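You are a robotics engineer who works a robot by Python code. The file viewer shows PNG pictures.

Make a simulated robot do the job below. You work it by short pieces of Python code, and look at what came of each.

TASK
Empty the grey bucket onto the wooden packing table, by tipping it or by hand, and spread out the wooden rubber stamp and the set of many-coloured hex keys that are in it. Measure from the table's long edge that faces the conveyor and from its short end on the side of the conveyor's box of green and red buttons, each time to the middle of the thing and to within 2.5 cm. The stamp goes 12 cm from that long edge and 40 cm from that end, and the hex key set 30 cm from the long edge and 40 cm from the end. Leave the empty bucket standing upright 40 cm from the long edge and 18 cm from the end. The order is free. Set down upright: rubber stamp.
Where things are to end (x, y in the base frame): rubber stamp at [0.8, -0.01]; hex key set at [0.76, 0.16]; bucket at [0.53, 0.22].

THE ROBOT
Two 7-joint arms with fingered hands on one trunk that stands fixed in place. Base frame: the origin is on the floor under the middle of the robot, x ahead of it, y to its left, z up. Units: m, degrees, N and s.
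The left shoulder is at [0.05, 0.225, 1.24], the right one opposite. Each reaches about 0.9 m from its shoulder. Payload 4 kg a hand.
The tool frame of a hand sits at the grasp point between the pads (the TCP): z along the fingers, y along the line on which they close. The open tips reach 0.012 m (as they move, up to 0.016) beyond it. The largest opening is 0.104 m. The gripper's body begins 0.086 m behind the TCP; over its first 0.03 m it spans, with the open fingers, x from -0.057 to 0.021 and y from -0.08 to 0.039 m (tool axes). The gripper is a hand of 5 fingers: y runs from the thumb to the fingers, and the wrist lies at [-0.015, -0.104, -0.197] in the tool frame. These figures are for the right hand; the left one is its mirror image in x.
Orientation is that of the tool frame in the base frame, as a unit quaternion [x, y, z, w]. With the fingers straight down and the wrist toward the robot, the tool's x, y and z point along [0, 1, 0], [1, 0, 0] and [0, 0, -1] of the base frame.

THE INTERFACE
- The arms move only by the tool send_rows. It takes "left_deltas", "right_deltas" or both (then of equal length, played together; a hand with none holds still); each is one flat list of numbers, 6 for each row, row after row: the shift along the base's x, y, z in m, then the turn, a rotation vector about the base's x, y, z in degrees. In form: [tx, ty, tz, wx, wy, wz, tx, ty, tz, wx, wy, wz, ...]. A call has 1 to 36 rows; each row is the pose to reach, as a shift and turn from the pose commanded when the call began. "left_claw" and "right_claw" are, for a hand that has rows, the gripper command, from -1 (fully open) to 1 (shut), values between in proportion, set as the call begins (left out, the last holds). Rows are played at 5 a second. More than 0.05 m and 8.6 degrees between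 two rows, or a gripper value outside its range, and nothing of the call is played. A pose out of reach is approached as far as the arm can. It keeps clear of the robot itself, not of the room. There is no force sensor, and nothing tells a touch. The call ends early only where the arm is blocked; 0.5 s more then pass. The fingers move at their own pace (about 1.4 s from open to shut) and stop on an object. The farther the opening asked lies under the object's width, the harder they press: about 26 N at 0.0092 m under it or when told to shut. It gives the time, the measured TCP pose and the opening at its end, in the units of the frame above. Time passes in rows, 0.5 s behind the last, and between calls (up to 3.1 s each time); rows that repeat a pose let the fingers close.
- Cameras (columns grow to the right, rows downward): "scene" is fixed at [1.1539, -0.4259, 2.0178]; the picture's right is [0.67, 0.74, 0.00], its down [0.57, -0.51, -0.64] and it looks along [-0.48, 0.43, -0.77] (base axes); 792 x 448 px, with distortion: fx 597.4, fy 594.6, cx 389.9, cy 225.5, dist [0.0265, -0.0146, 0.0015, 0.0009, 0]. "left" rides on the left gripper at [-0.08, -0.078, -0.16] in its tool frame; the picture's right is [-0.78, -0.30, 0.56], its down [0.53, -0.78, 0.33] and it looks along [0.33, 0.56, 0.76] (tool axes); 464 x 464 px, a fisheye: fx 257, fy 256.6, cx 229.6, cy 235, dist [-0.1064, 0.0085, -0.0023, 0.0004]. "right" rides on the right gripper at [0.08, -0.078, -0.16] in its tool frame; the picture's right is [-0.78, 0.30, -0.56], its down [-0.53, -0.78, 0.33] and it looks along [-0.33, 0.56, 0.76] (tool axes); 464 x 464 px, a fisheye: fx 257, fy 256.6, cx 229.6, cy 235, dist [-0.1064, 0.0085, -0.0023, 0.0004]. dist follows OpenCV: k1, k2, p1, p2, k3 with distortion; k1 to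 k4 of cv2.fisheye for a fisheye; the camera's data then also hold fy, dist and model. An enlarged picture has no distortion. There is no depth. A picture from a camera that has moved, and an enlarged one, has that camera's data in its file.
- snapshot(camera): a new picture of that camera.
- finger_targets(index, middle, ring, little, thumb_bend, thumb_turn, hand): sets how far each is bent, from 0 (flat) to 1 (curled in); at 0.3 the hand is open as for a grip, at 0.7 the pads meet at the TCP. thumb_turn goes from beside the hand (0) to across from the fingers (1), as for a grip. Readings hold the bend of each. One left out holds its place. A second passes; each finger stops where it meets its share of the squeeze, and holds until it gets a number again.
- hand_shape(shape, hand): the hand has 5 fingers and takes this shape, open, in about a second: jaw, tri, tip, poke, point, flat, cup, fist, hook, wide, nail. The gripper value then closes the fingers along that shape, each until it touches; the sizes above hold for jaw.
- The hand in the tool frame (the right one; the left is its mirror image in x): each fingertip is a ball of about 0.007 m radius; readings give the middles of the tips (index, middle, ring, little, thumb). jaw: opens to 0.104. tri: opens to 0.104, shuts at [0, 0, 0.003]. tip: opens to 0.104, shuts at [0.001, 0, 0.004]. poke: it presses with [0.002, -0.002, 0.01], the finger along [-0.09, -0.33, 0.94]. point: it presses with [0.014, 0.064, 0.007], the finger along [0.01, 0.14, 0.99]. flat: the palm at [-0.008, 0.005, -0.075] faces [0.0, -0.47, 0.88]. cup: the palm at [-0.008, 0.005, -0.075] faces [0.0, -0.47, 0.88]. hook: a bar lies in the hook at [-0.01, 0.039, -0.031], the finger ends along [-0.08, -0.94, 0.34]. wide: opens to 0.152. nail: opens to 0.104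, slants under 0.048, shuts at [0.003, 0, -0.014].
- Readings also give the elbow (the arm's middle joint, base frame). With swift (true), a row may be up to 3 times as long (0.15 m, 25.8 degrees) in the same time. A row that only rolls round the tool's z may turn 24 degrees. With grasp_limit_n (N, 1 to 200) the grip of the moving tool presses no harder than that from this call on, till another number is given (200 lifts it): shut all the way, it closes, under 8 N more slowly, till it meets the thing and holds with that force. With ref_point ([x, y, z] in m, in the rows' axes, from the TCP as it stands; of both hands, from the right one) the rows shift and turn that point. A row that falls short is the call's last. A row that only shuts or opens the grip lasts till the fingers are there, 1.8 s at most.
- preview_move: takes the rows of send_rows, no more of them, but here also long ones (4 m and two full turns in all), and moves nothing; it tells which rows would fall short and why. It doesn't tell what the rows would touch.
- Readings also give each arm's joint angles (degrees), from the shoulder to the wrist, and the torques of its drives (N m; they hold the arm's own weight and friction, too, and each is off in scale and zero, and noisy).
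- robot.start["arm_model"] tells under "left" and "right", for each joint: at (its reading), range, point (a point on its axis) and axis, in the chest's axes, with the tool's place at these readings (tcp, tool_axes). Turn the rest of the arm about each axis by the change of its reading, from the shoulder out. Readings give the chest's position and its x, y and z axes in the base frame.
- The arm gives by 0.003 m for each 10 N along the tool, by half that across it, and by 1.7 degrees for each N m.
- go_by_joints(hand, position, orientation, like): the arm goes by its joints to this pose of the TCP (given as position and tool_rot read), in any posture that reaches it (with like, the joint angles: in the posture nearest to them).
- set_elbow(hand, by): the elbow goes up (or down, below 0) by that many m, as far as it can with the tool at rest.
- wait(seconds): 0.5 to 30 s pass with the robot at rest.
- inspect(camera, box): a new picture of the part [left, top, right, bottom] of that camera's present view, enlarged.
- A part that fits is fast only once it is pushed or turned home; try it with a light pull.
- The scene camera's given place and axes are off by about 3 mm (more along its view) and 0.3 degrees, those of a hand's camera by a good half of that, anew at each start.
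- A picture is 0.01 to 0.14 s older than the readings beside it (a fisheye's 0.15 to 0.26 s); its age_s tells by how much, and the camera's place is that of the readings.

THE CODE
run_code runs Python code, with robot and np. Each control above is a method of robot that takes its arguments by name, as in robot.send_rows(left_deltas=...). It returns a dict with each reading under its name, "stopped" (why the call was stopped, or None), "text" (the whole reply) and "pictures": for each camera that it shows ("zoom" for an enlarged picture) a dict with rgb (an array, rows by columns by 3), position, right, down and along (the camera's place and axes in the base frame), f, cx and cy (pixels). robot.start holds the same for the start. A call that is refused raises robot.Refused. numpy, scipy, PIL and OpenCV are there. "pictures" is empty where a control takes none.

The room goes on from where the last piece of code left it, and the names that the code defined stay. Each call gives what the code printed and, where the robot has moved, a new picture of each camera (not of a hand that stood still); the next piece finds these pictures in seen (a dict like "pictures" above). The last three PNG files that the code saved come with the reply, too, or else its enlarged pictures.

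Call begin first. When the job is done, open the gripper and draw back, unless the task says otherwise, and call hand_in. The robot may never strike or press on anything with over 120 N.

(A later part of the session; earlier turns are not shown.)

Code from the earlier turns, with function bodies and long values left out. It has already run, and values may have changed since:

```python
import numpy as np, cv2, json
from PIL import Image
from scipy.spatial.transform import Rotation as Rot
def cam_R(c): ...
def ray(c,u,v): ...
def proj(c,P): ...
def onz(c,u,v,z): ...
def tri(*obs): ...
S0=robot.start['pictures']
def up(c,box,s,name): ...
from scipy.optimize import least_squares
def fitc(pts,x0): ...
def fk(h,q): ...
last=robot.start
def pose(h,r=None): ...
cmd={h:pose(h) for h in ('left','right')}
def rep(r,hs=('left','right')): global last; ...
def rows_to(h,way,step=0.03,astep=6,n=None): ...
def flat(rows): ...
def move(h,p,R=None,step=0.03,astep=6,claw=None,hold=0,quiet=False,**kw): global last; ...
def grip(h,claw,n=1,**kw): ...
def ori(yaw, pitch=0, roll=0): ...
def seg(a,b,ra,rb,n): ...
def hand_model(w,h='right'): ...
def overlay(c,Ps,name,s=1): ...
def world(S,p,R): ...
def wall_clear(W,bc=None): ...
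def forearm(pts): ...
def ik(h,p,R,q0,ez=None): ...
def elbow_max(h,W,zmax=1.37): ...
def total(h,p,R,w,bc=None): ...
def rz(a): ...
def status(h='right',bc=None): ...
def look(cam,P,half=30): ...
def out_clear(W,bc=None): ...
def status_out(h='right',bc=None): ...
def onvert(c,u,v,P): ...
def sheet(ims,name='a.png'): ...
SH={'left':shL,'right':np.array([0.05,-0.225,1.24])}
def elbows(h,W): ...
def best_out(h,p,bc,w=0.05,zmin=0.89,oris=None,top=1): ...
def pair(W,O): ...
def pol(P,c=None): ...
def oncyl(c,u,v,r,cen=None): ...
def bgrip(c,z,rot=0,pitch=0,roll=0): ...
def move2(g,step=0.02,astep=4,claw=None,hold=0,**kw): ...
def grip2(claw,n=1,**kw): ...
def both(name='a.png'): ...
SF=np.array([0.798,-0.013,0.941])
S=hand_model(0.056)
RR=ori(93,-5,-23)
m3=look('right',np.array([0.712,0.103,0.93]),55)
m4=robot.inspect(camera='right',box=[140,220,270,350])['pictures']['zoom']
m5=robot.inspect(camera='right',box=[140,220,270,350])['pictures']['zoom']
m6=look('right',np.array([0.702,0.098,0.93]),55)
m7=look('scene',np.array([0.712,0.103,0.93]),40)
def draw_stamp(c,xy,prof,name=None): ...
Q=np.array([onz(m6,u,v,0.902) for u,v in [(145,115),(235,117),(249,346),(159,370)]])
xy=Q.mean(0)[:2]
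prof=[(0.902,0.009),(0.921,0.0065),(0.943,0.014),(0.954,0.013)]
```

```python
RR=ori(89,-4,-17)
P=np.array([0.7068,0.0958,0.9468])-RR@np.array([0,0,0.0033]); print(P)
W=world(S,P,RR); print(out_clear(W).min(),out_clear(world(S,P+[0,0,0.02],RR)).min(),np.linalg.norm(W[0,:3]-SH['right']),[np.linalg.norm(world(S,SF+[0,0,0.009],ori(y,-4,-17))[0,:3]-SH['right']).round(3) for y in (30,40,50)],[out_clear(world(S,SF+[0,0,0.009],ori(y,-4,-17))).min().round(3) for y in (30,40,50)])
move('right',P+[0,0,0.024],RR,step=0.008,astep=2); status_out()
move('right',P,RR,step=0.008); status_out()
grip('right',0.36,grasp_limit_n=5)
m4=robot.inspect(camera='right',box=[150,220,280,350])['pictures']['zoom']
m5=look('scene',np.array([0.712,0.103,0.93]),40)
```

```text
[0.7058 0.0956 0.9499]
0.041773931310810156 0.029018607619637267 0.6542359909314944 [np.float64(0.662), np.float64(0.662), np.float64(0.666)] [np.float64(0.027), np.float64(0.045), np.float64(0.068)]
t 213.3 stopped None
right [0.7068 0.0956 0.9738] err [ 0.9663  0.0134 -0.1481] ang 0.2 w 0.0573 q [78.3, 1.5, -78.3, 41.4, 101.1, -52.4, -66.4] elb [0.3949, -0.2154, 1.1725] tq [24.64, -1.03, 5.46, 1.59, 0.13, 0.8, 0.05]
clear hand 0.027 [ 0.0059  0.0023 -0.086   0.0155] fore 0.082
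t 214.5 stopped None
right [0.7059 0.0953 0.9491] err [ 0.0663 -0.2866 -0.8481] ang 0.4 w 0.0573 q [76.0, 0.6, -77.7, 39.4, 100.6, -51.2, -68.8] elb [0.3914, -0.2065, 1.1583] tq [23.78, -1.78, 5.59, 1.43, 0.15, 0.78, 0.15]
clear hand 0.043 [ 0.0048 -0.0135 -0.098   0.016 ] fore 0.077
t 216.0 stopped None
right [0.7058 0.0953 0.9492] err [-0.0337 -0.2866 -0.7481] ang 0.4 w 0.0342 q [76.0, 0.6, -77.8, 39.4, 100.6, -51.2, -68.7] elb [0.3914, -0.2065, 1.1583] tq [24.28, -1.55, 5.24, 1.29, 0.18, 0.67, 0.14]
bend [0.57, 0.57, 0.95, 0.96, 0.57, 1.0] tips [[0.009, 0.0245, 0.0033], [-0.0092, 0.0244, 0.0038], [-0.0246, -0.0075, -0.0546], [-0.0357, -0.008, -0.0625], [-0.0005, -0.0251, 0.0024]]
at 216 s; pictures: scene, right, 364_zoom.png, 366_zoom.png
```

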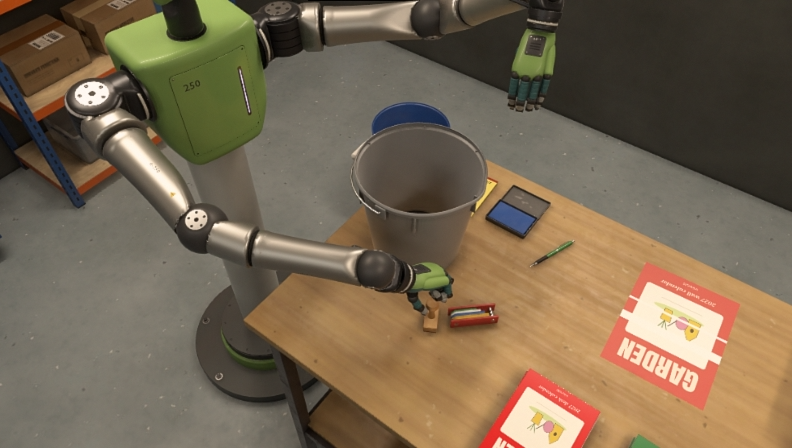

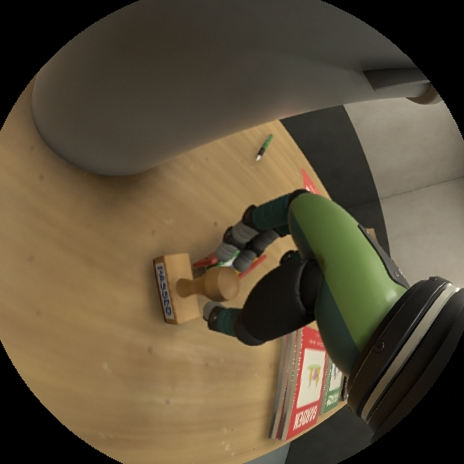

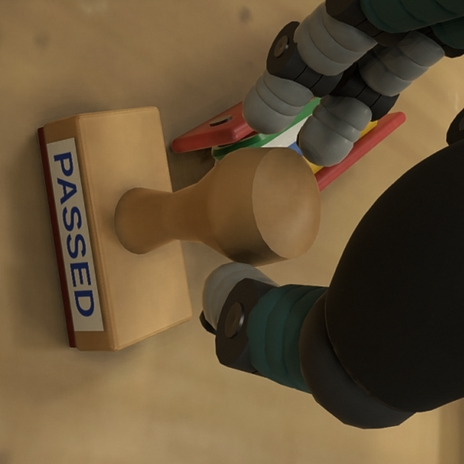

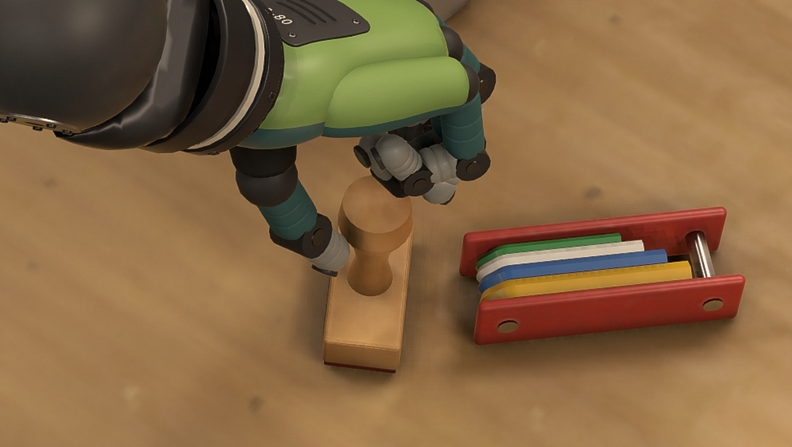

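```python
p,R=pose('right'); tips=np.array(last['right_fingertips'])@R.T+p; print(tips[[0,1,4]])
def ov(c,box=None,s=3):
    im=cv2.resize(np.ascontiguousarray(c['rgb']),None,fx=s,fy=s,interpolation=cv2.INTER_CUBIC)
    for t in tips[[0,1,4]]:
        uv=(proj(c,t)[0]+.5)*s; d=(t-c['position'])@c['along']; cv2.circle(im,(int(uv[0]),int(uv[1])),int(0.007*c['f']/d*s),(255,0,255),1)
    for z,r in prof:
        a=np.linspace(0,2*np.pi,60); uv=(proj(c,np.c_[0.7068+r*np.cos(a),0.0958+r*np.sin(a),np.full(60,z+0.001)])+.5)*s
        cv2.polylines(im,[uv.astype(np.int32)],True,(0,255,255),1)
    return im[box[1]*s:box[3]*s,box[0]*s:box[2]*s]
sheet([ov(m4,(100,60,380,360)),ov(m5,(270,100,500,380))])
```

```text
[[0.6981 0.1201 0.9451]
 [0.7156 0.1197 0.95  ]
 [0.7071 0.0704 0.9453]]
at 216 s; pictures: a.png
```

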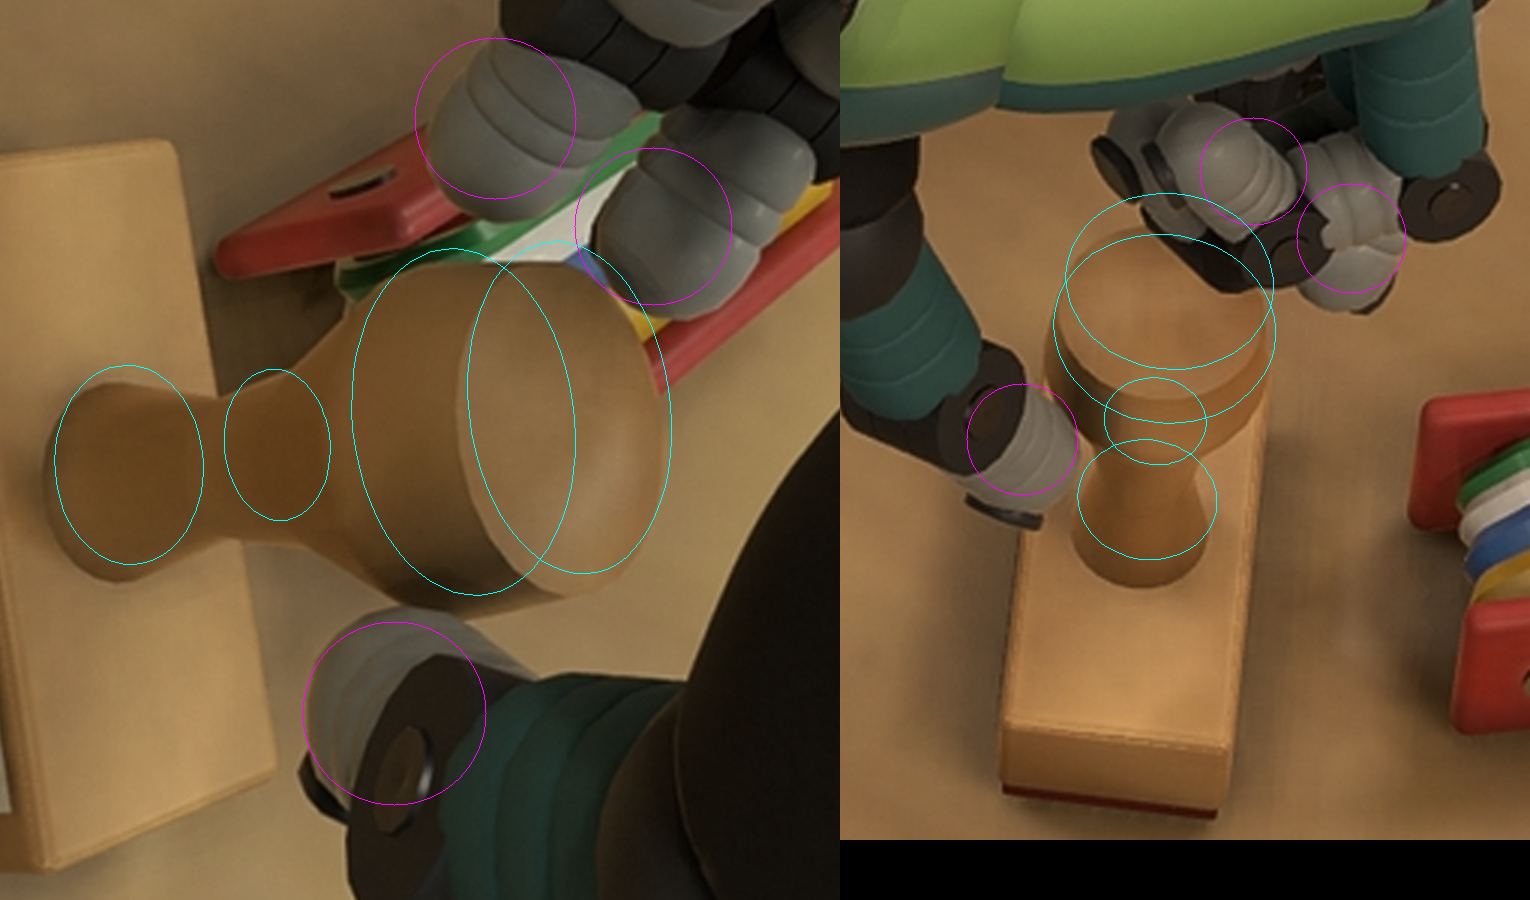

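```python
grip('right',1.0,n=5,grasp_limit_n=5)
m6=robot.inspect(camera='right',box=[150,220,280,350])['pictures']['zoom']
sheet([m4['rgb'],m6['rgb']])
```

```text
t 217.9 stopped None
right [0.7058 0.0952 0.9492] err [-0.0337 -0.3866 -0.7481] ang 0.4 w 0.0211 q [76.0, 0.6, -77.8, 39.4, 100.6, -51.2, -68.7] elb [0.3914, -0.2065, 1.1583] tq [24.64, -1.33, 5.61, 1.62, 0.16, 0.69, 0.12]
bend [0.62, 0.62, 0.99, 1.0, 0.62, 1.0] tips [[0.009, 0.0172, 0.0045], [-0.0094, 0.0183, 0.0046], [-0.025, -0.0056, -0.0617], [-0.0357, -0.0071, -0.0672], [0.0006, -0.0192, 0.0028]]
at 218 s; pictures: scene, right, a.png
```

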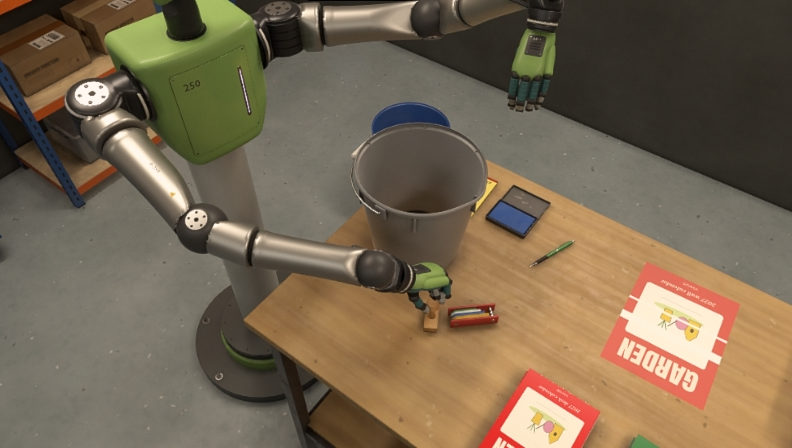

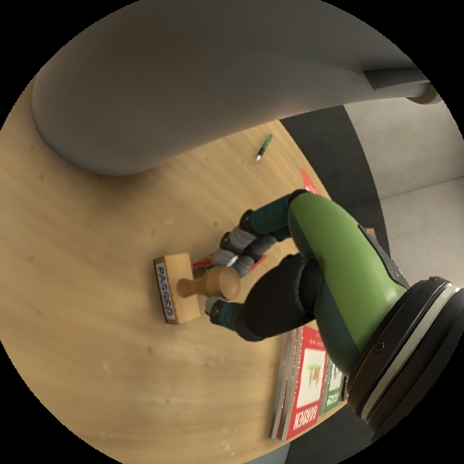

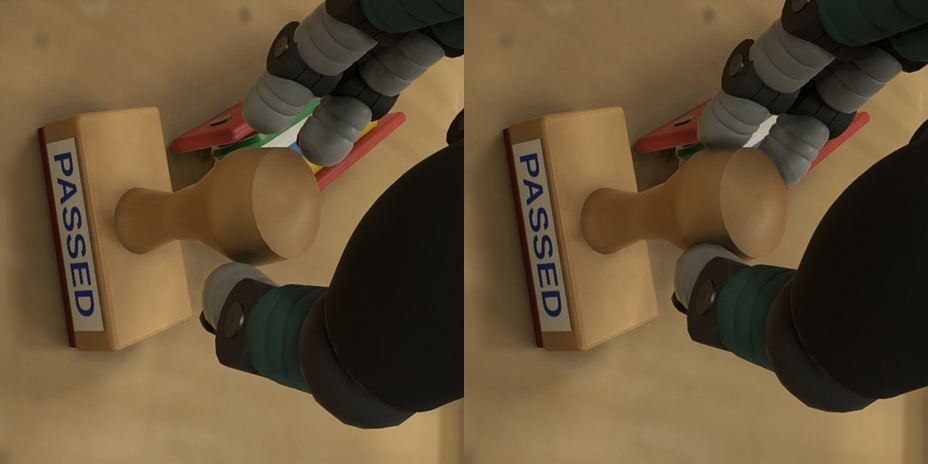

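```python
move('right',P+[0,-0.003,0.012],RR,step=0.004,hold=2); status_out()
m7=robot.inspect(camera='right',box=[150,220,280,350])['pictures']['zoom']
sheet([m6['rgb'],m7['rgb']])
RF=ori(50,-4,-17); PF=np.array([0.798,-0.013,0.9468])-RF@np.array([0,0,0.0033]); print(PF)
way=[([0.72,0.03,0.962],ori(85,-4,-17)),([0.76,-0.005,0.962],ori(62,-4,-17)),([PF[0],PF[1],0.962],RF)]
rows,end=rows_to('right',way+[(PF,RF)],step=0.02,astep=4)
p0,Rr=cmd['right']
Ws=[world(hand_model(0.021),p0+r[:3],Rot.from_rotvec(r[3:],degrees=True).as_matrix()@Rr) for r in rows]
print(np.array([out_clear(W).min() for W in Ws]).round(3))
print(robot.preview_move(right_deltas=flat(rows))['text'][:100])
print('calendar stack corner',onz(S0['scene'],528,369,0.91),onz(S0['scene'],480,446,0.91))
```

```text
t 219.3 stopped None
right [0.7073 0.0927 0.9613] err [ 1.4663  0.1134 -0.6481] ang 0.3 w 0.02 q [77.1, 1.3, -77.6, 40.6, 100.2, -52.5, -67.3] elb [0.3915, -0.2119, 1.1685] tq [24.42, -2.1, 5.81, 1.18, 0.22, 0.75, 0.11]
clear hand 0.037 [ 0.0059  0.0023 -0.086   0.0155] fore 0.081
[ 0.7971 -0.0126  0.9499]
[0.046 0.056 0.066 0.077 0.084 0.092 0.09  0.086 0.083 0.079 0.074 0.07
 0.067 0.067]
every row is in reach
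right fingertips at the last pose, as now bent (base frame): [[0.802, 0.006, 0
calendar stack corner [0.9302 0.1459 0.91  ] [ 0.9705 -0.0395  0.91  ]
at 219 s; pictures: scene, right, a.png
```

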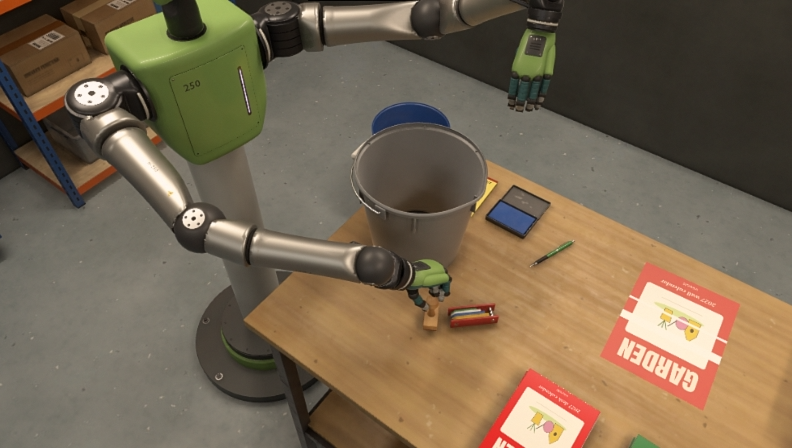

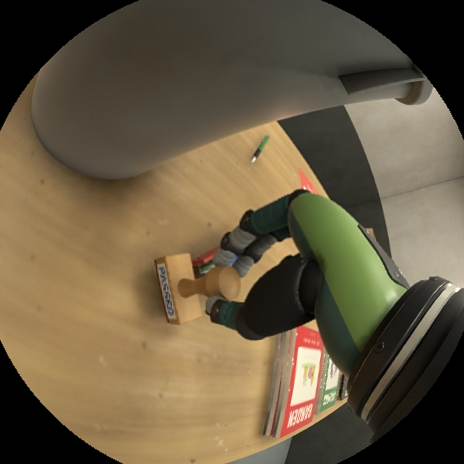

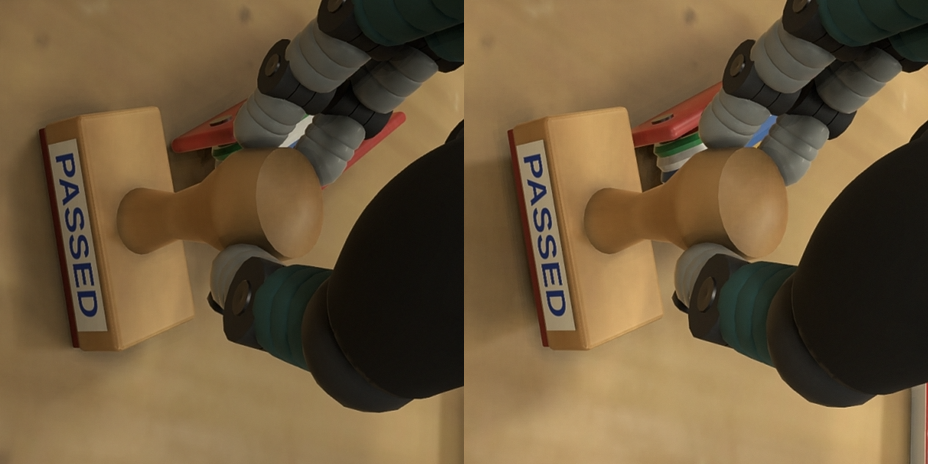

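```python
for p,R in way:
    r=move('right',p,R,step=0.015,astep=4,quiet=True); print(r['right_gripper_width'])
    if r['stopped']: break
m7=robot.inspect(camera='right',box=[150,220,280,350])['pictures']['zoom']
move('right',[PF[0],PF[1],0.9487],RF,step=0.003,hold=1)
m8=robot.inspect(camera='right',box=[150,220,280,350])['pictures']['zoom']
sheet([m6['rgb'],m7['rgb'],m8['rgb']])
```

```text
0.0203
0.0206
0.0206
t 225.0 stopped None
right [ 0.7962 -0.0129  0.9496] err [-0.9147 -0.3423  0.9   ] ang 0.2 w 0.0205 q [80.1, 2.7, -87.9, 32.2, 85.0, -38.7, -27.6] elb [0.3954, -0.2198, 1.18] tq [24.17, -2.38, 4.76, 0.37, -0.01, 0.88, 0.12]
at 225 s; pictures: scene, right, a.png
```

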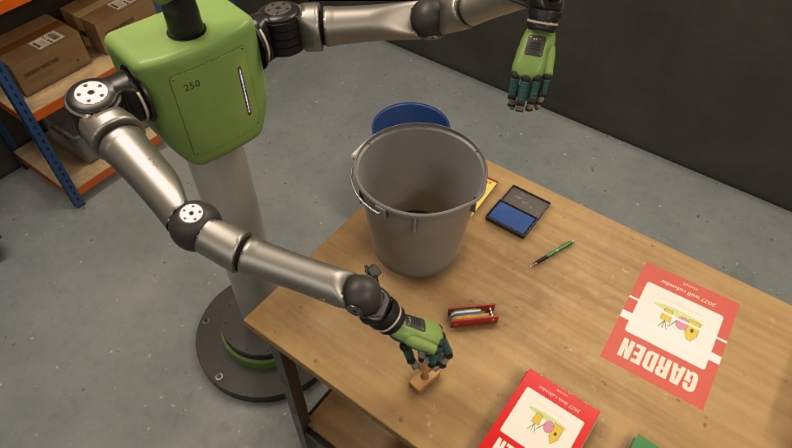

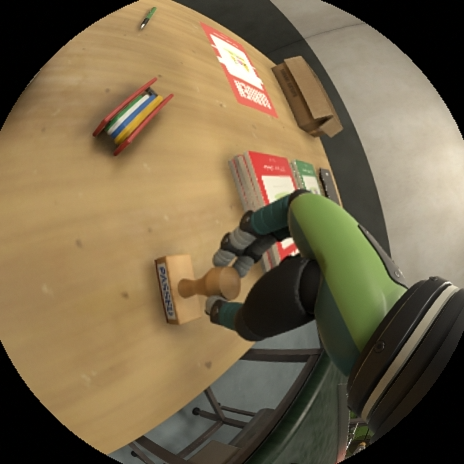

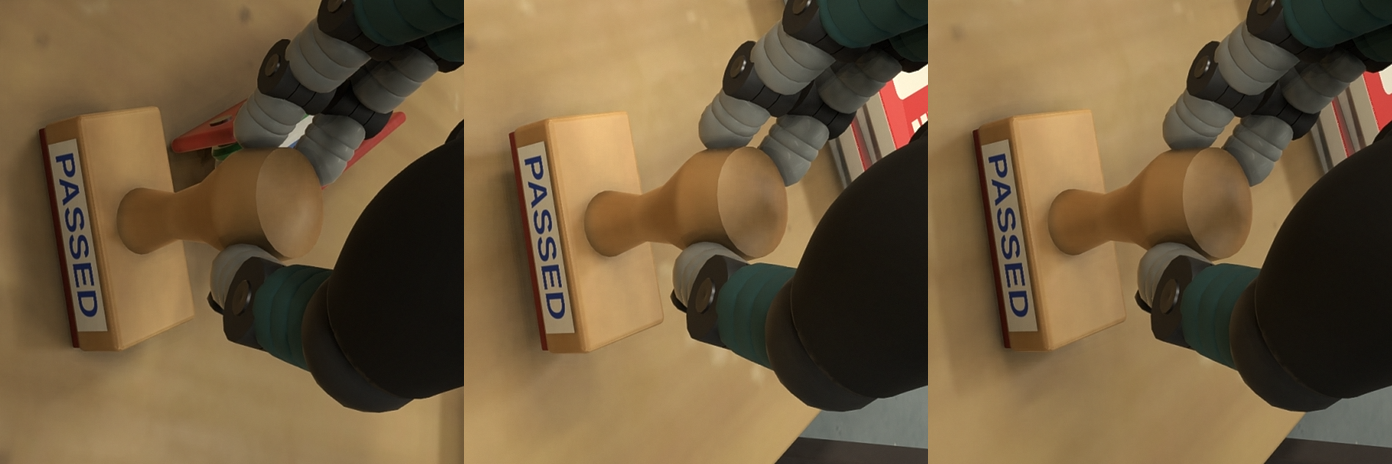

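```python
grip('right',0.4,n=2); grip('right',-0.15,n=2)
move('right',[PF[0]-0.004,PF[1],1.0],RF,step=0.012,quiet=True)
move('right',[0.70,-0.10,1.12],ori(50,0,-5),step=0.025,quiet=True); status_out()
move('right',[0.64,-0.16,1.22],ori(70,15,0),step=0.025,claw=-1.0,grasp_limit_n=200); status_out()
grip('left',-1.0)
f1=robot.inspect(camera='scene',box=[235,215,535,445])['pictures']['zoom']
f2=look('right',np.array([0.78,0.07,0.9]),60)
fr=robot.snapshot(camera='right')['pictures']['right']; up(fr,(0,0,330,330),3,'a.png')
Image.fromarray(f1['rgb']).save('b.png'); Image.fromarray(f2['rgb']).save('c.png')
```

```text
t 226.7 stopped None
right [ 0.7966 -0.0139  0.9485] err [-0.5147 -1.3423 -0.2   ] ang 0.2 w 0.0303 q [80.0, 2.6, -87.9, 32.1, 85.0, -38.7, -27.7] elb [0.3954, -0.2198, 1.18] tq [25.98, -0.04, 4.42, 0.47, -0.13, 0.94, 0.17]
bend [0.58, 0.58, 0.96, 0.97, 0.58, 1.0] tips [[0.0094, 0.0233, 0.004], [-0.0089, 0.0233, 0.0039], [-0.0245, -0.0062, -0.0571], [-0.0356, -0.0088, -0.0618], [0.0, -0.025, 0.0023]]
t 227.9 stopped None
right [ 0.7966 -0.0139  0.9485] err [-0.5147 -1.3423 -0.2   ] ang 0.2 w 0.0588 q [80.0, 2.6, -87.9, 32.1, 85.0, -38.7, -27.7] elb [0.3954, -0.2198, 1.18] tq [25.68, -0.76, 4.86, 0.45, -0.15, 0.96, 0.16]
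bend [0.47, 0.47, 0.95, 0.96, 0.48, 1.0] tips [[0.008, 0.0359, 0.0039], [-0.0095, 0.0374, 0.0046], [-0.0256, -0.0068, -0.0568], [-0.0369, -0.0088, -0.0616], [-0.0006, -0.0386, 0.0032]]
clear hand 0.166 [ 0.01    0.0524 -0.034   0.01  ] fore 0.278
t 233.1 stopped None
right [ 0.6387 -0.1591  1.2208] err [-1.3  0.9  0.8] ang 0.5 w 0.1004 q [104.9, 25.7, -81.8, 55.9, 107.0, -91.9, -35.9] elb [0.3644, -0.3615, 1.3249] tq [22.96, -1.84, 5.94, -0.55, 0.03, 0.4, 0.14]
clear hand 0.195 [0.009  0.0577 0.004  0.0075] fore 0.378
t 234.0 stopped None
left [0.5802 0.4505 1.2406] err [0.2 0.5 0.6] ang 0.2 w 0.1029 q [93.9, 49.9, -49.9, 54.3, 89.0, -110.5, -51.1] elb [0.2872, 0.4826, 1.2682] tq [13.31, -0.49, 5.59, 2.77, 0.21, 0.62, 0.03]
bend [0.31, 0.3, 0.3, 0.31, 0.33, 0.97] tips [[-0.0058, 0.0576, 0.0032], [0.0116, 0.0587, 0.0046], [0.0281, 0.0587, 0.0004], [0.0429, 0.0562, -0.0189], [0.0007, -0.0585, 0.0025]]
at 234 s; pictures: scene, right, left, a.png, b.png, c.png
```

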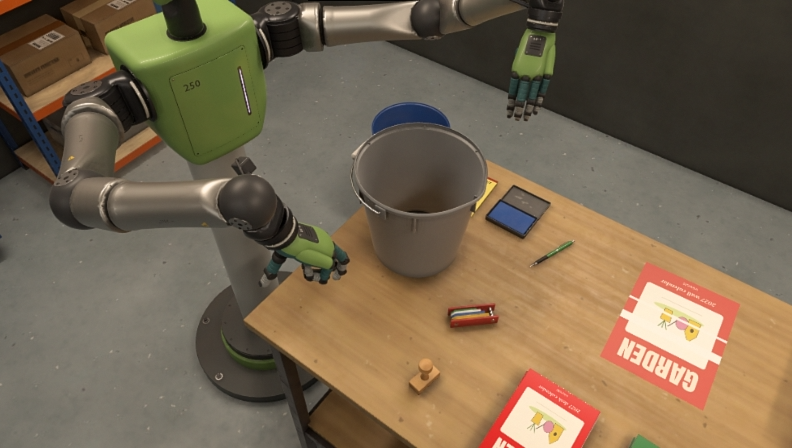

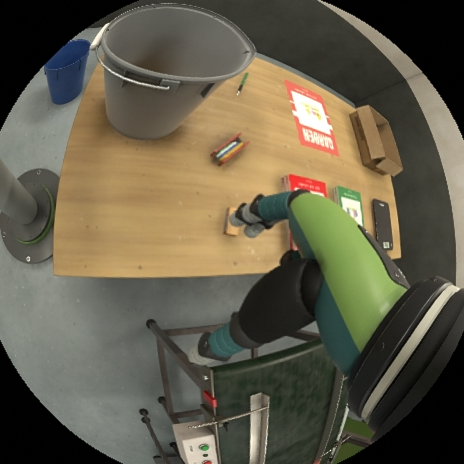

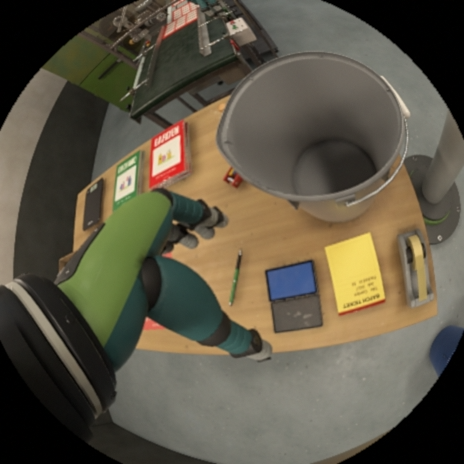

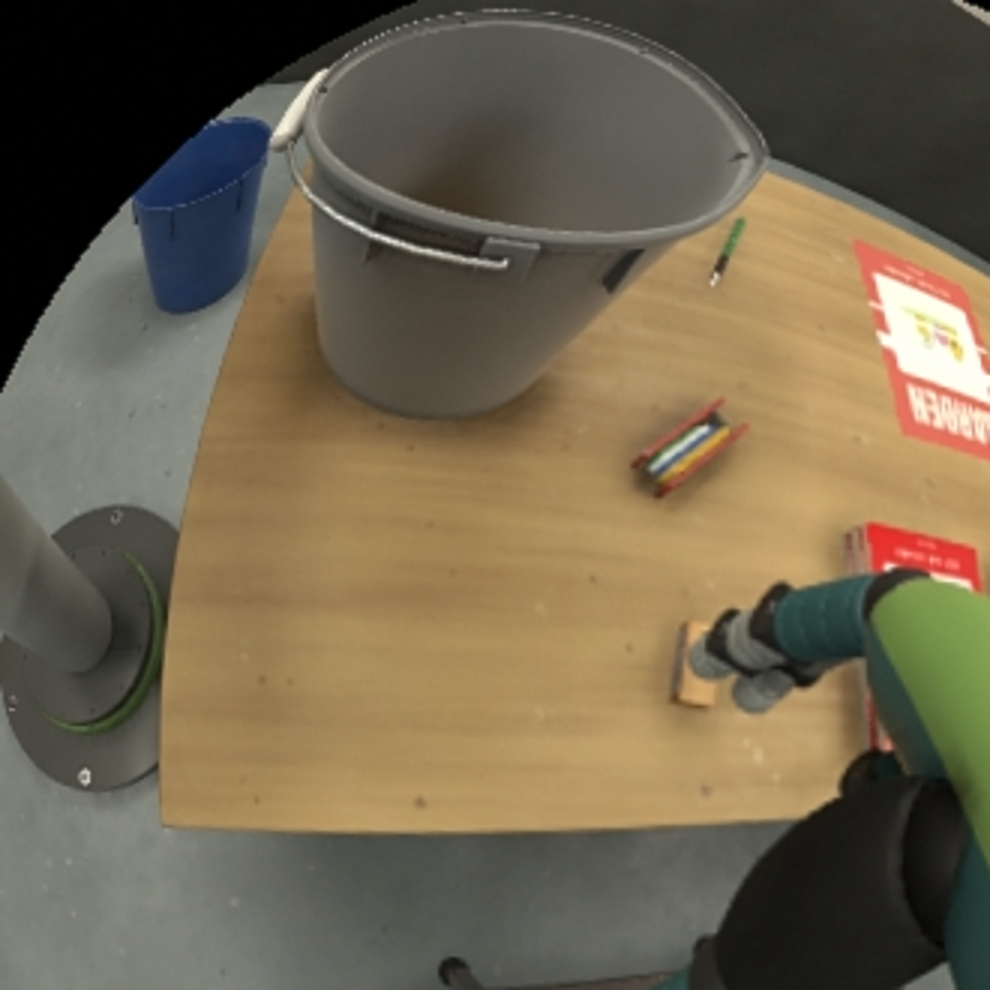

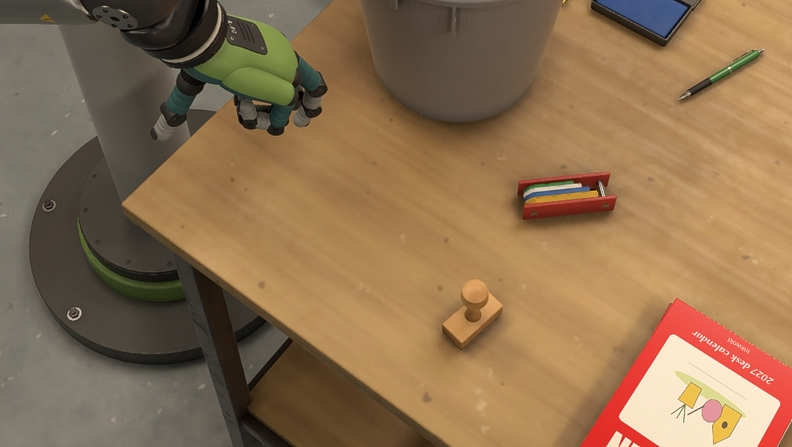

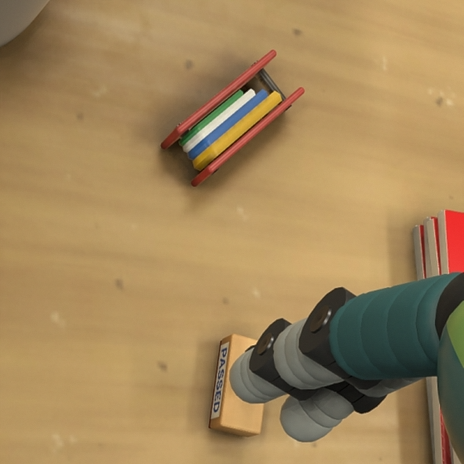

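```python
ZT=0.882
def F(u,v,z): return onz(fr,(u+.5)/3-.5,(v+.5)/3-.5,z)[:2]
def frame(end,lng):
    def line(P):
        P=np.array(P); c=P.mean(0); d=np.linalg.svd(P-c)[2][0]; return c,d
    c1,d1=line(end); c2,d2=line(lng); d1*=np.sign(d1[1]); d2*=np.sign(d2[0])
    return lambda p:'from long edge %.3f, from end %.3f'%((p-c2)@np.array([-d2[1],d2[0]]),(p-c1)@np.array([d1[1],-d1[0]]))
m=frame([F(u,v,ZT) for u,v in [(162,824),(167,620),(190,490),(235,330),(285,205)]],[F(u,v,ZT) for u,v in [(162,825),(300,830),(450,833),(620,829),(790,820)]])
def circ(P):
    P=np.array(P); s=least_squares(lambda p:np.hypot(*(P-p[:2]).T)-p[2],[0.53,0.22,0.1]); return s.x
b=circ([F(u,v,ZT+0.003) for u,v in [(320,345),(345,388),(390,411),(440,418),(490,409),(535,380)]])
hx=np.mean([onz(f2,u,v,0.912)[:2] for u,v in [(274,52),(302,90),(181,128),(213,167)]],0)
st=np.mean([onz(f2,u,v,0.902)[:2] for u,v in [(233,335),(259,433)]],0)
print('right cam: stamp',st,m(st),'| hex',hx,m(hx),'| bucket',b,m(b[:2]))
m=frame([onz(f1,u,v,ZT)[:2] for u,v in [(123,205),(331,2)]],[onz(f1,u,v,ZT)[:2] for u,v in [(123,205),(447,446)]])
st=onz(f1,475,291,0.954)[:2]; hx=np.mean([onz(f1,u,v,0.912)[:2] for u,v in [(519,181),(610,173),(616,196),(524,204)]],0)
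b=circ([onz(f1,u,v,ZT+0.003)[:2] for u,v in [(381,79),(410,111),(452,122),(495,113),(528,88)]])
print('scene: stamp',st,m(st),'| hex',hx,m(hx),'| bucket',b,m(b[:2]))
now=robot.snapshot(camera='scene')['pictures']['scene']['rgb']
d=np.abs(now.astype(int)-S0['scene']['rgb']).sum(2)
Image.fromarray(np.clip(d*2,0,255).astype(np.uint8)).save('a.png')
fl=robot.snapshot(camera='left')['pictures']['left']
print('pad corner now',onz(fl,326,246,0.888),'start 0.565 0.375 / 0.463 0.350',onz(fl,370,234,0.888))
print('tape',onz(fl,401,234,0.89),onz(S0['left'],331,397,0.89))
```

```text
right cam: stamp [ 0.8018 -0.0133] from long edge 0.119, from end 0.402 | hex [0.7668 0.1677] from long edge 0.304, from end 0.403 | bucket [0.5282 0.2271 0.1055] from long edge 0.408, from end 0.180
scene: stamp [ 0.8013 -0.0169] from long edge 0.120, from end 0.396 | hex [0.7665 0.1615] from long edge 0.302, from end 0.398 | bucket [0.534  0.2118 0.0987] from long edge 0.396, from end 0.181
pad corner now [0.5619 0.371  0.888 ] start 0.565 0.375 / 0.463 0.350 [0.4625 0.3508 0.888 ]
tape [0.3886 0.3551 0.89  ] [0.392  0.3539 0.89  ]
at 234 s; pictures: a.png
```

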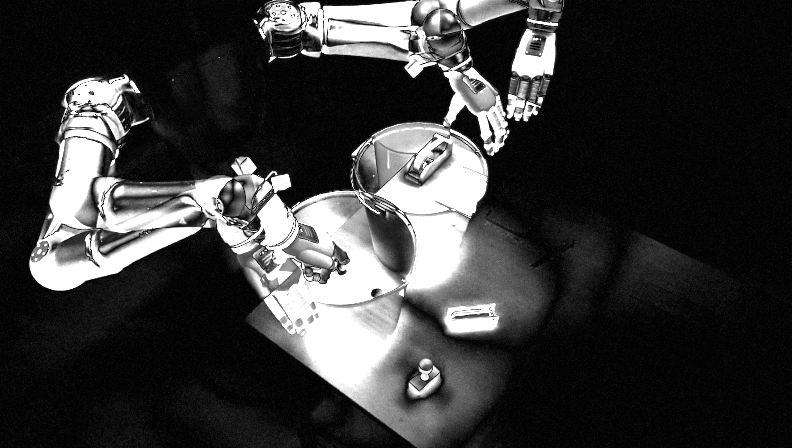

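```python
r=robot.wait(seconds=3); rep(r)
n2=robot.snapshot(camera='scene')['pictures']['scene']['rgb']
d=cv2.GaussianBlur(np.abs(n2.astype(np.float32)-now).sum(2),(5,5),0); print('largest change on the table',d[190:,330:].max())
```

```text
t 237.0 stopped None
left [0.5802 0.4505 1.2406] err [0.2 0.5 0.6] ang 0.2 w 0.0983 q [93.9, 49.9, -49.9, 54.3, 89.0, -110.5, -51.1] elb [0.2872, 0.4826, 1.2682] tq [14.21, -0.45, 4.82, 2.31, 0.22, 0.67, 0.14]
right [ 0.6389 -0.159   1.2204] err [-1.1  1.   0.4] ang 0.3 w 0.1004 q [104.9, 25.7, -81.9, 55.8, 107.0, -91.8, -35.8] elb [0.3644, -0.3615, 1.3249] tq [23.12, -0.89, 6.28, -0.1, 0.02, 0.51, 0.15]
largest change on the table 5.6054688
at 237 s; pictures: scene, left
```

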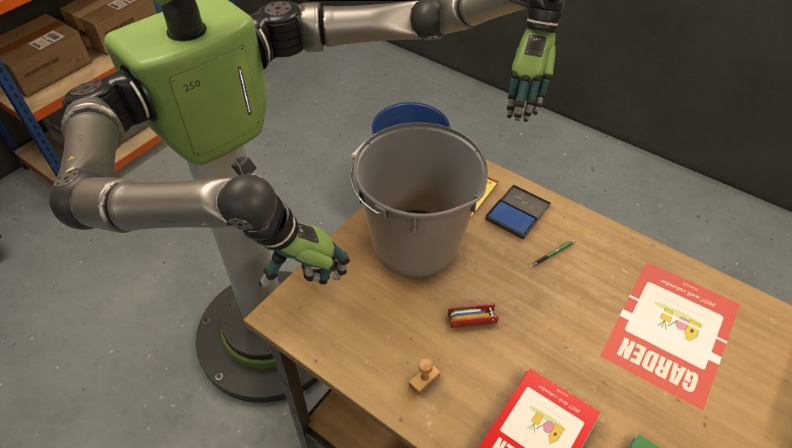

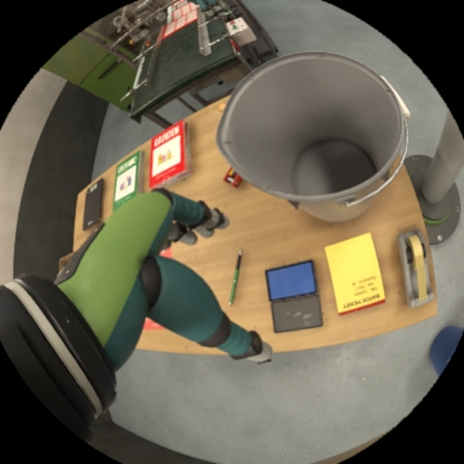

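Request:
hand_in()

```text
Handed in.
```

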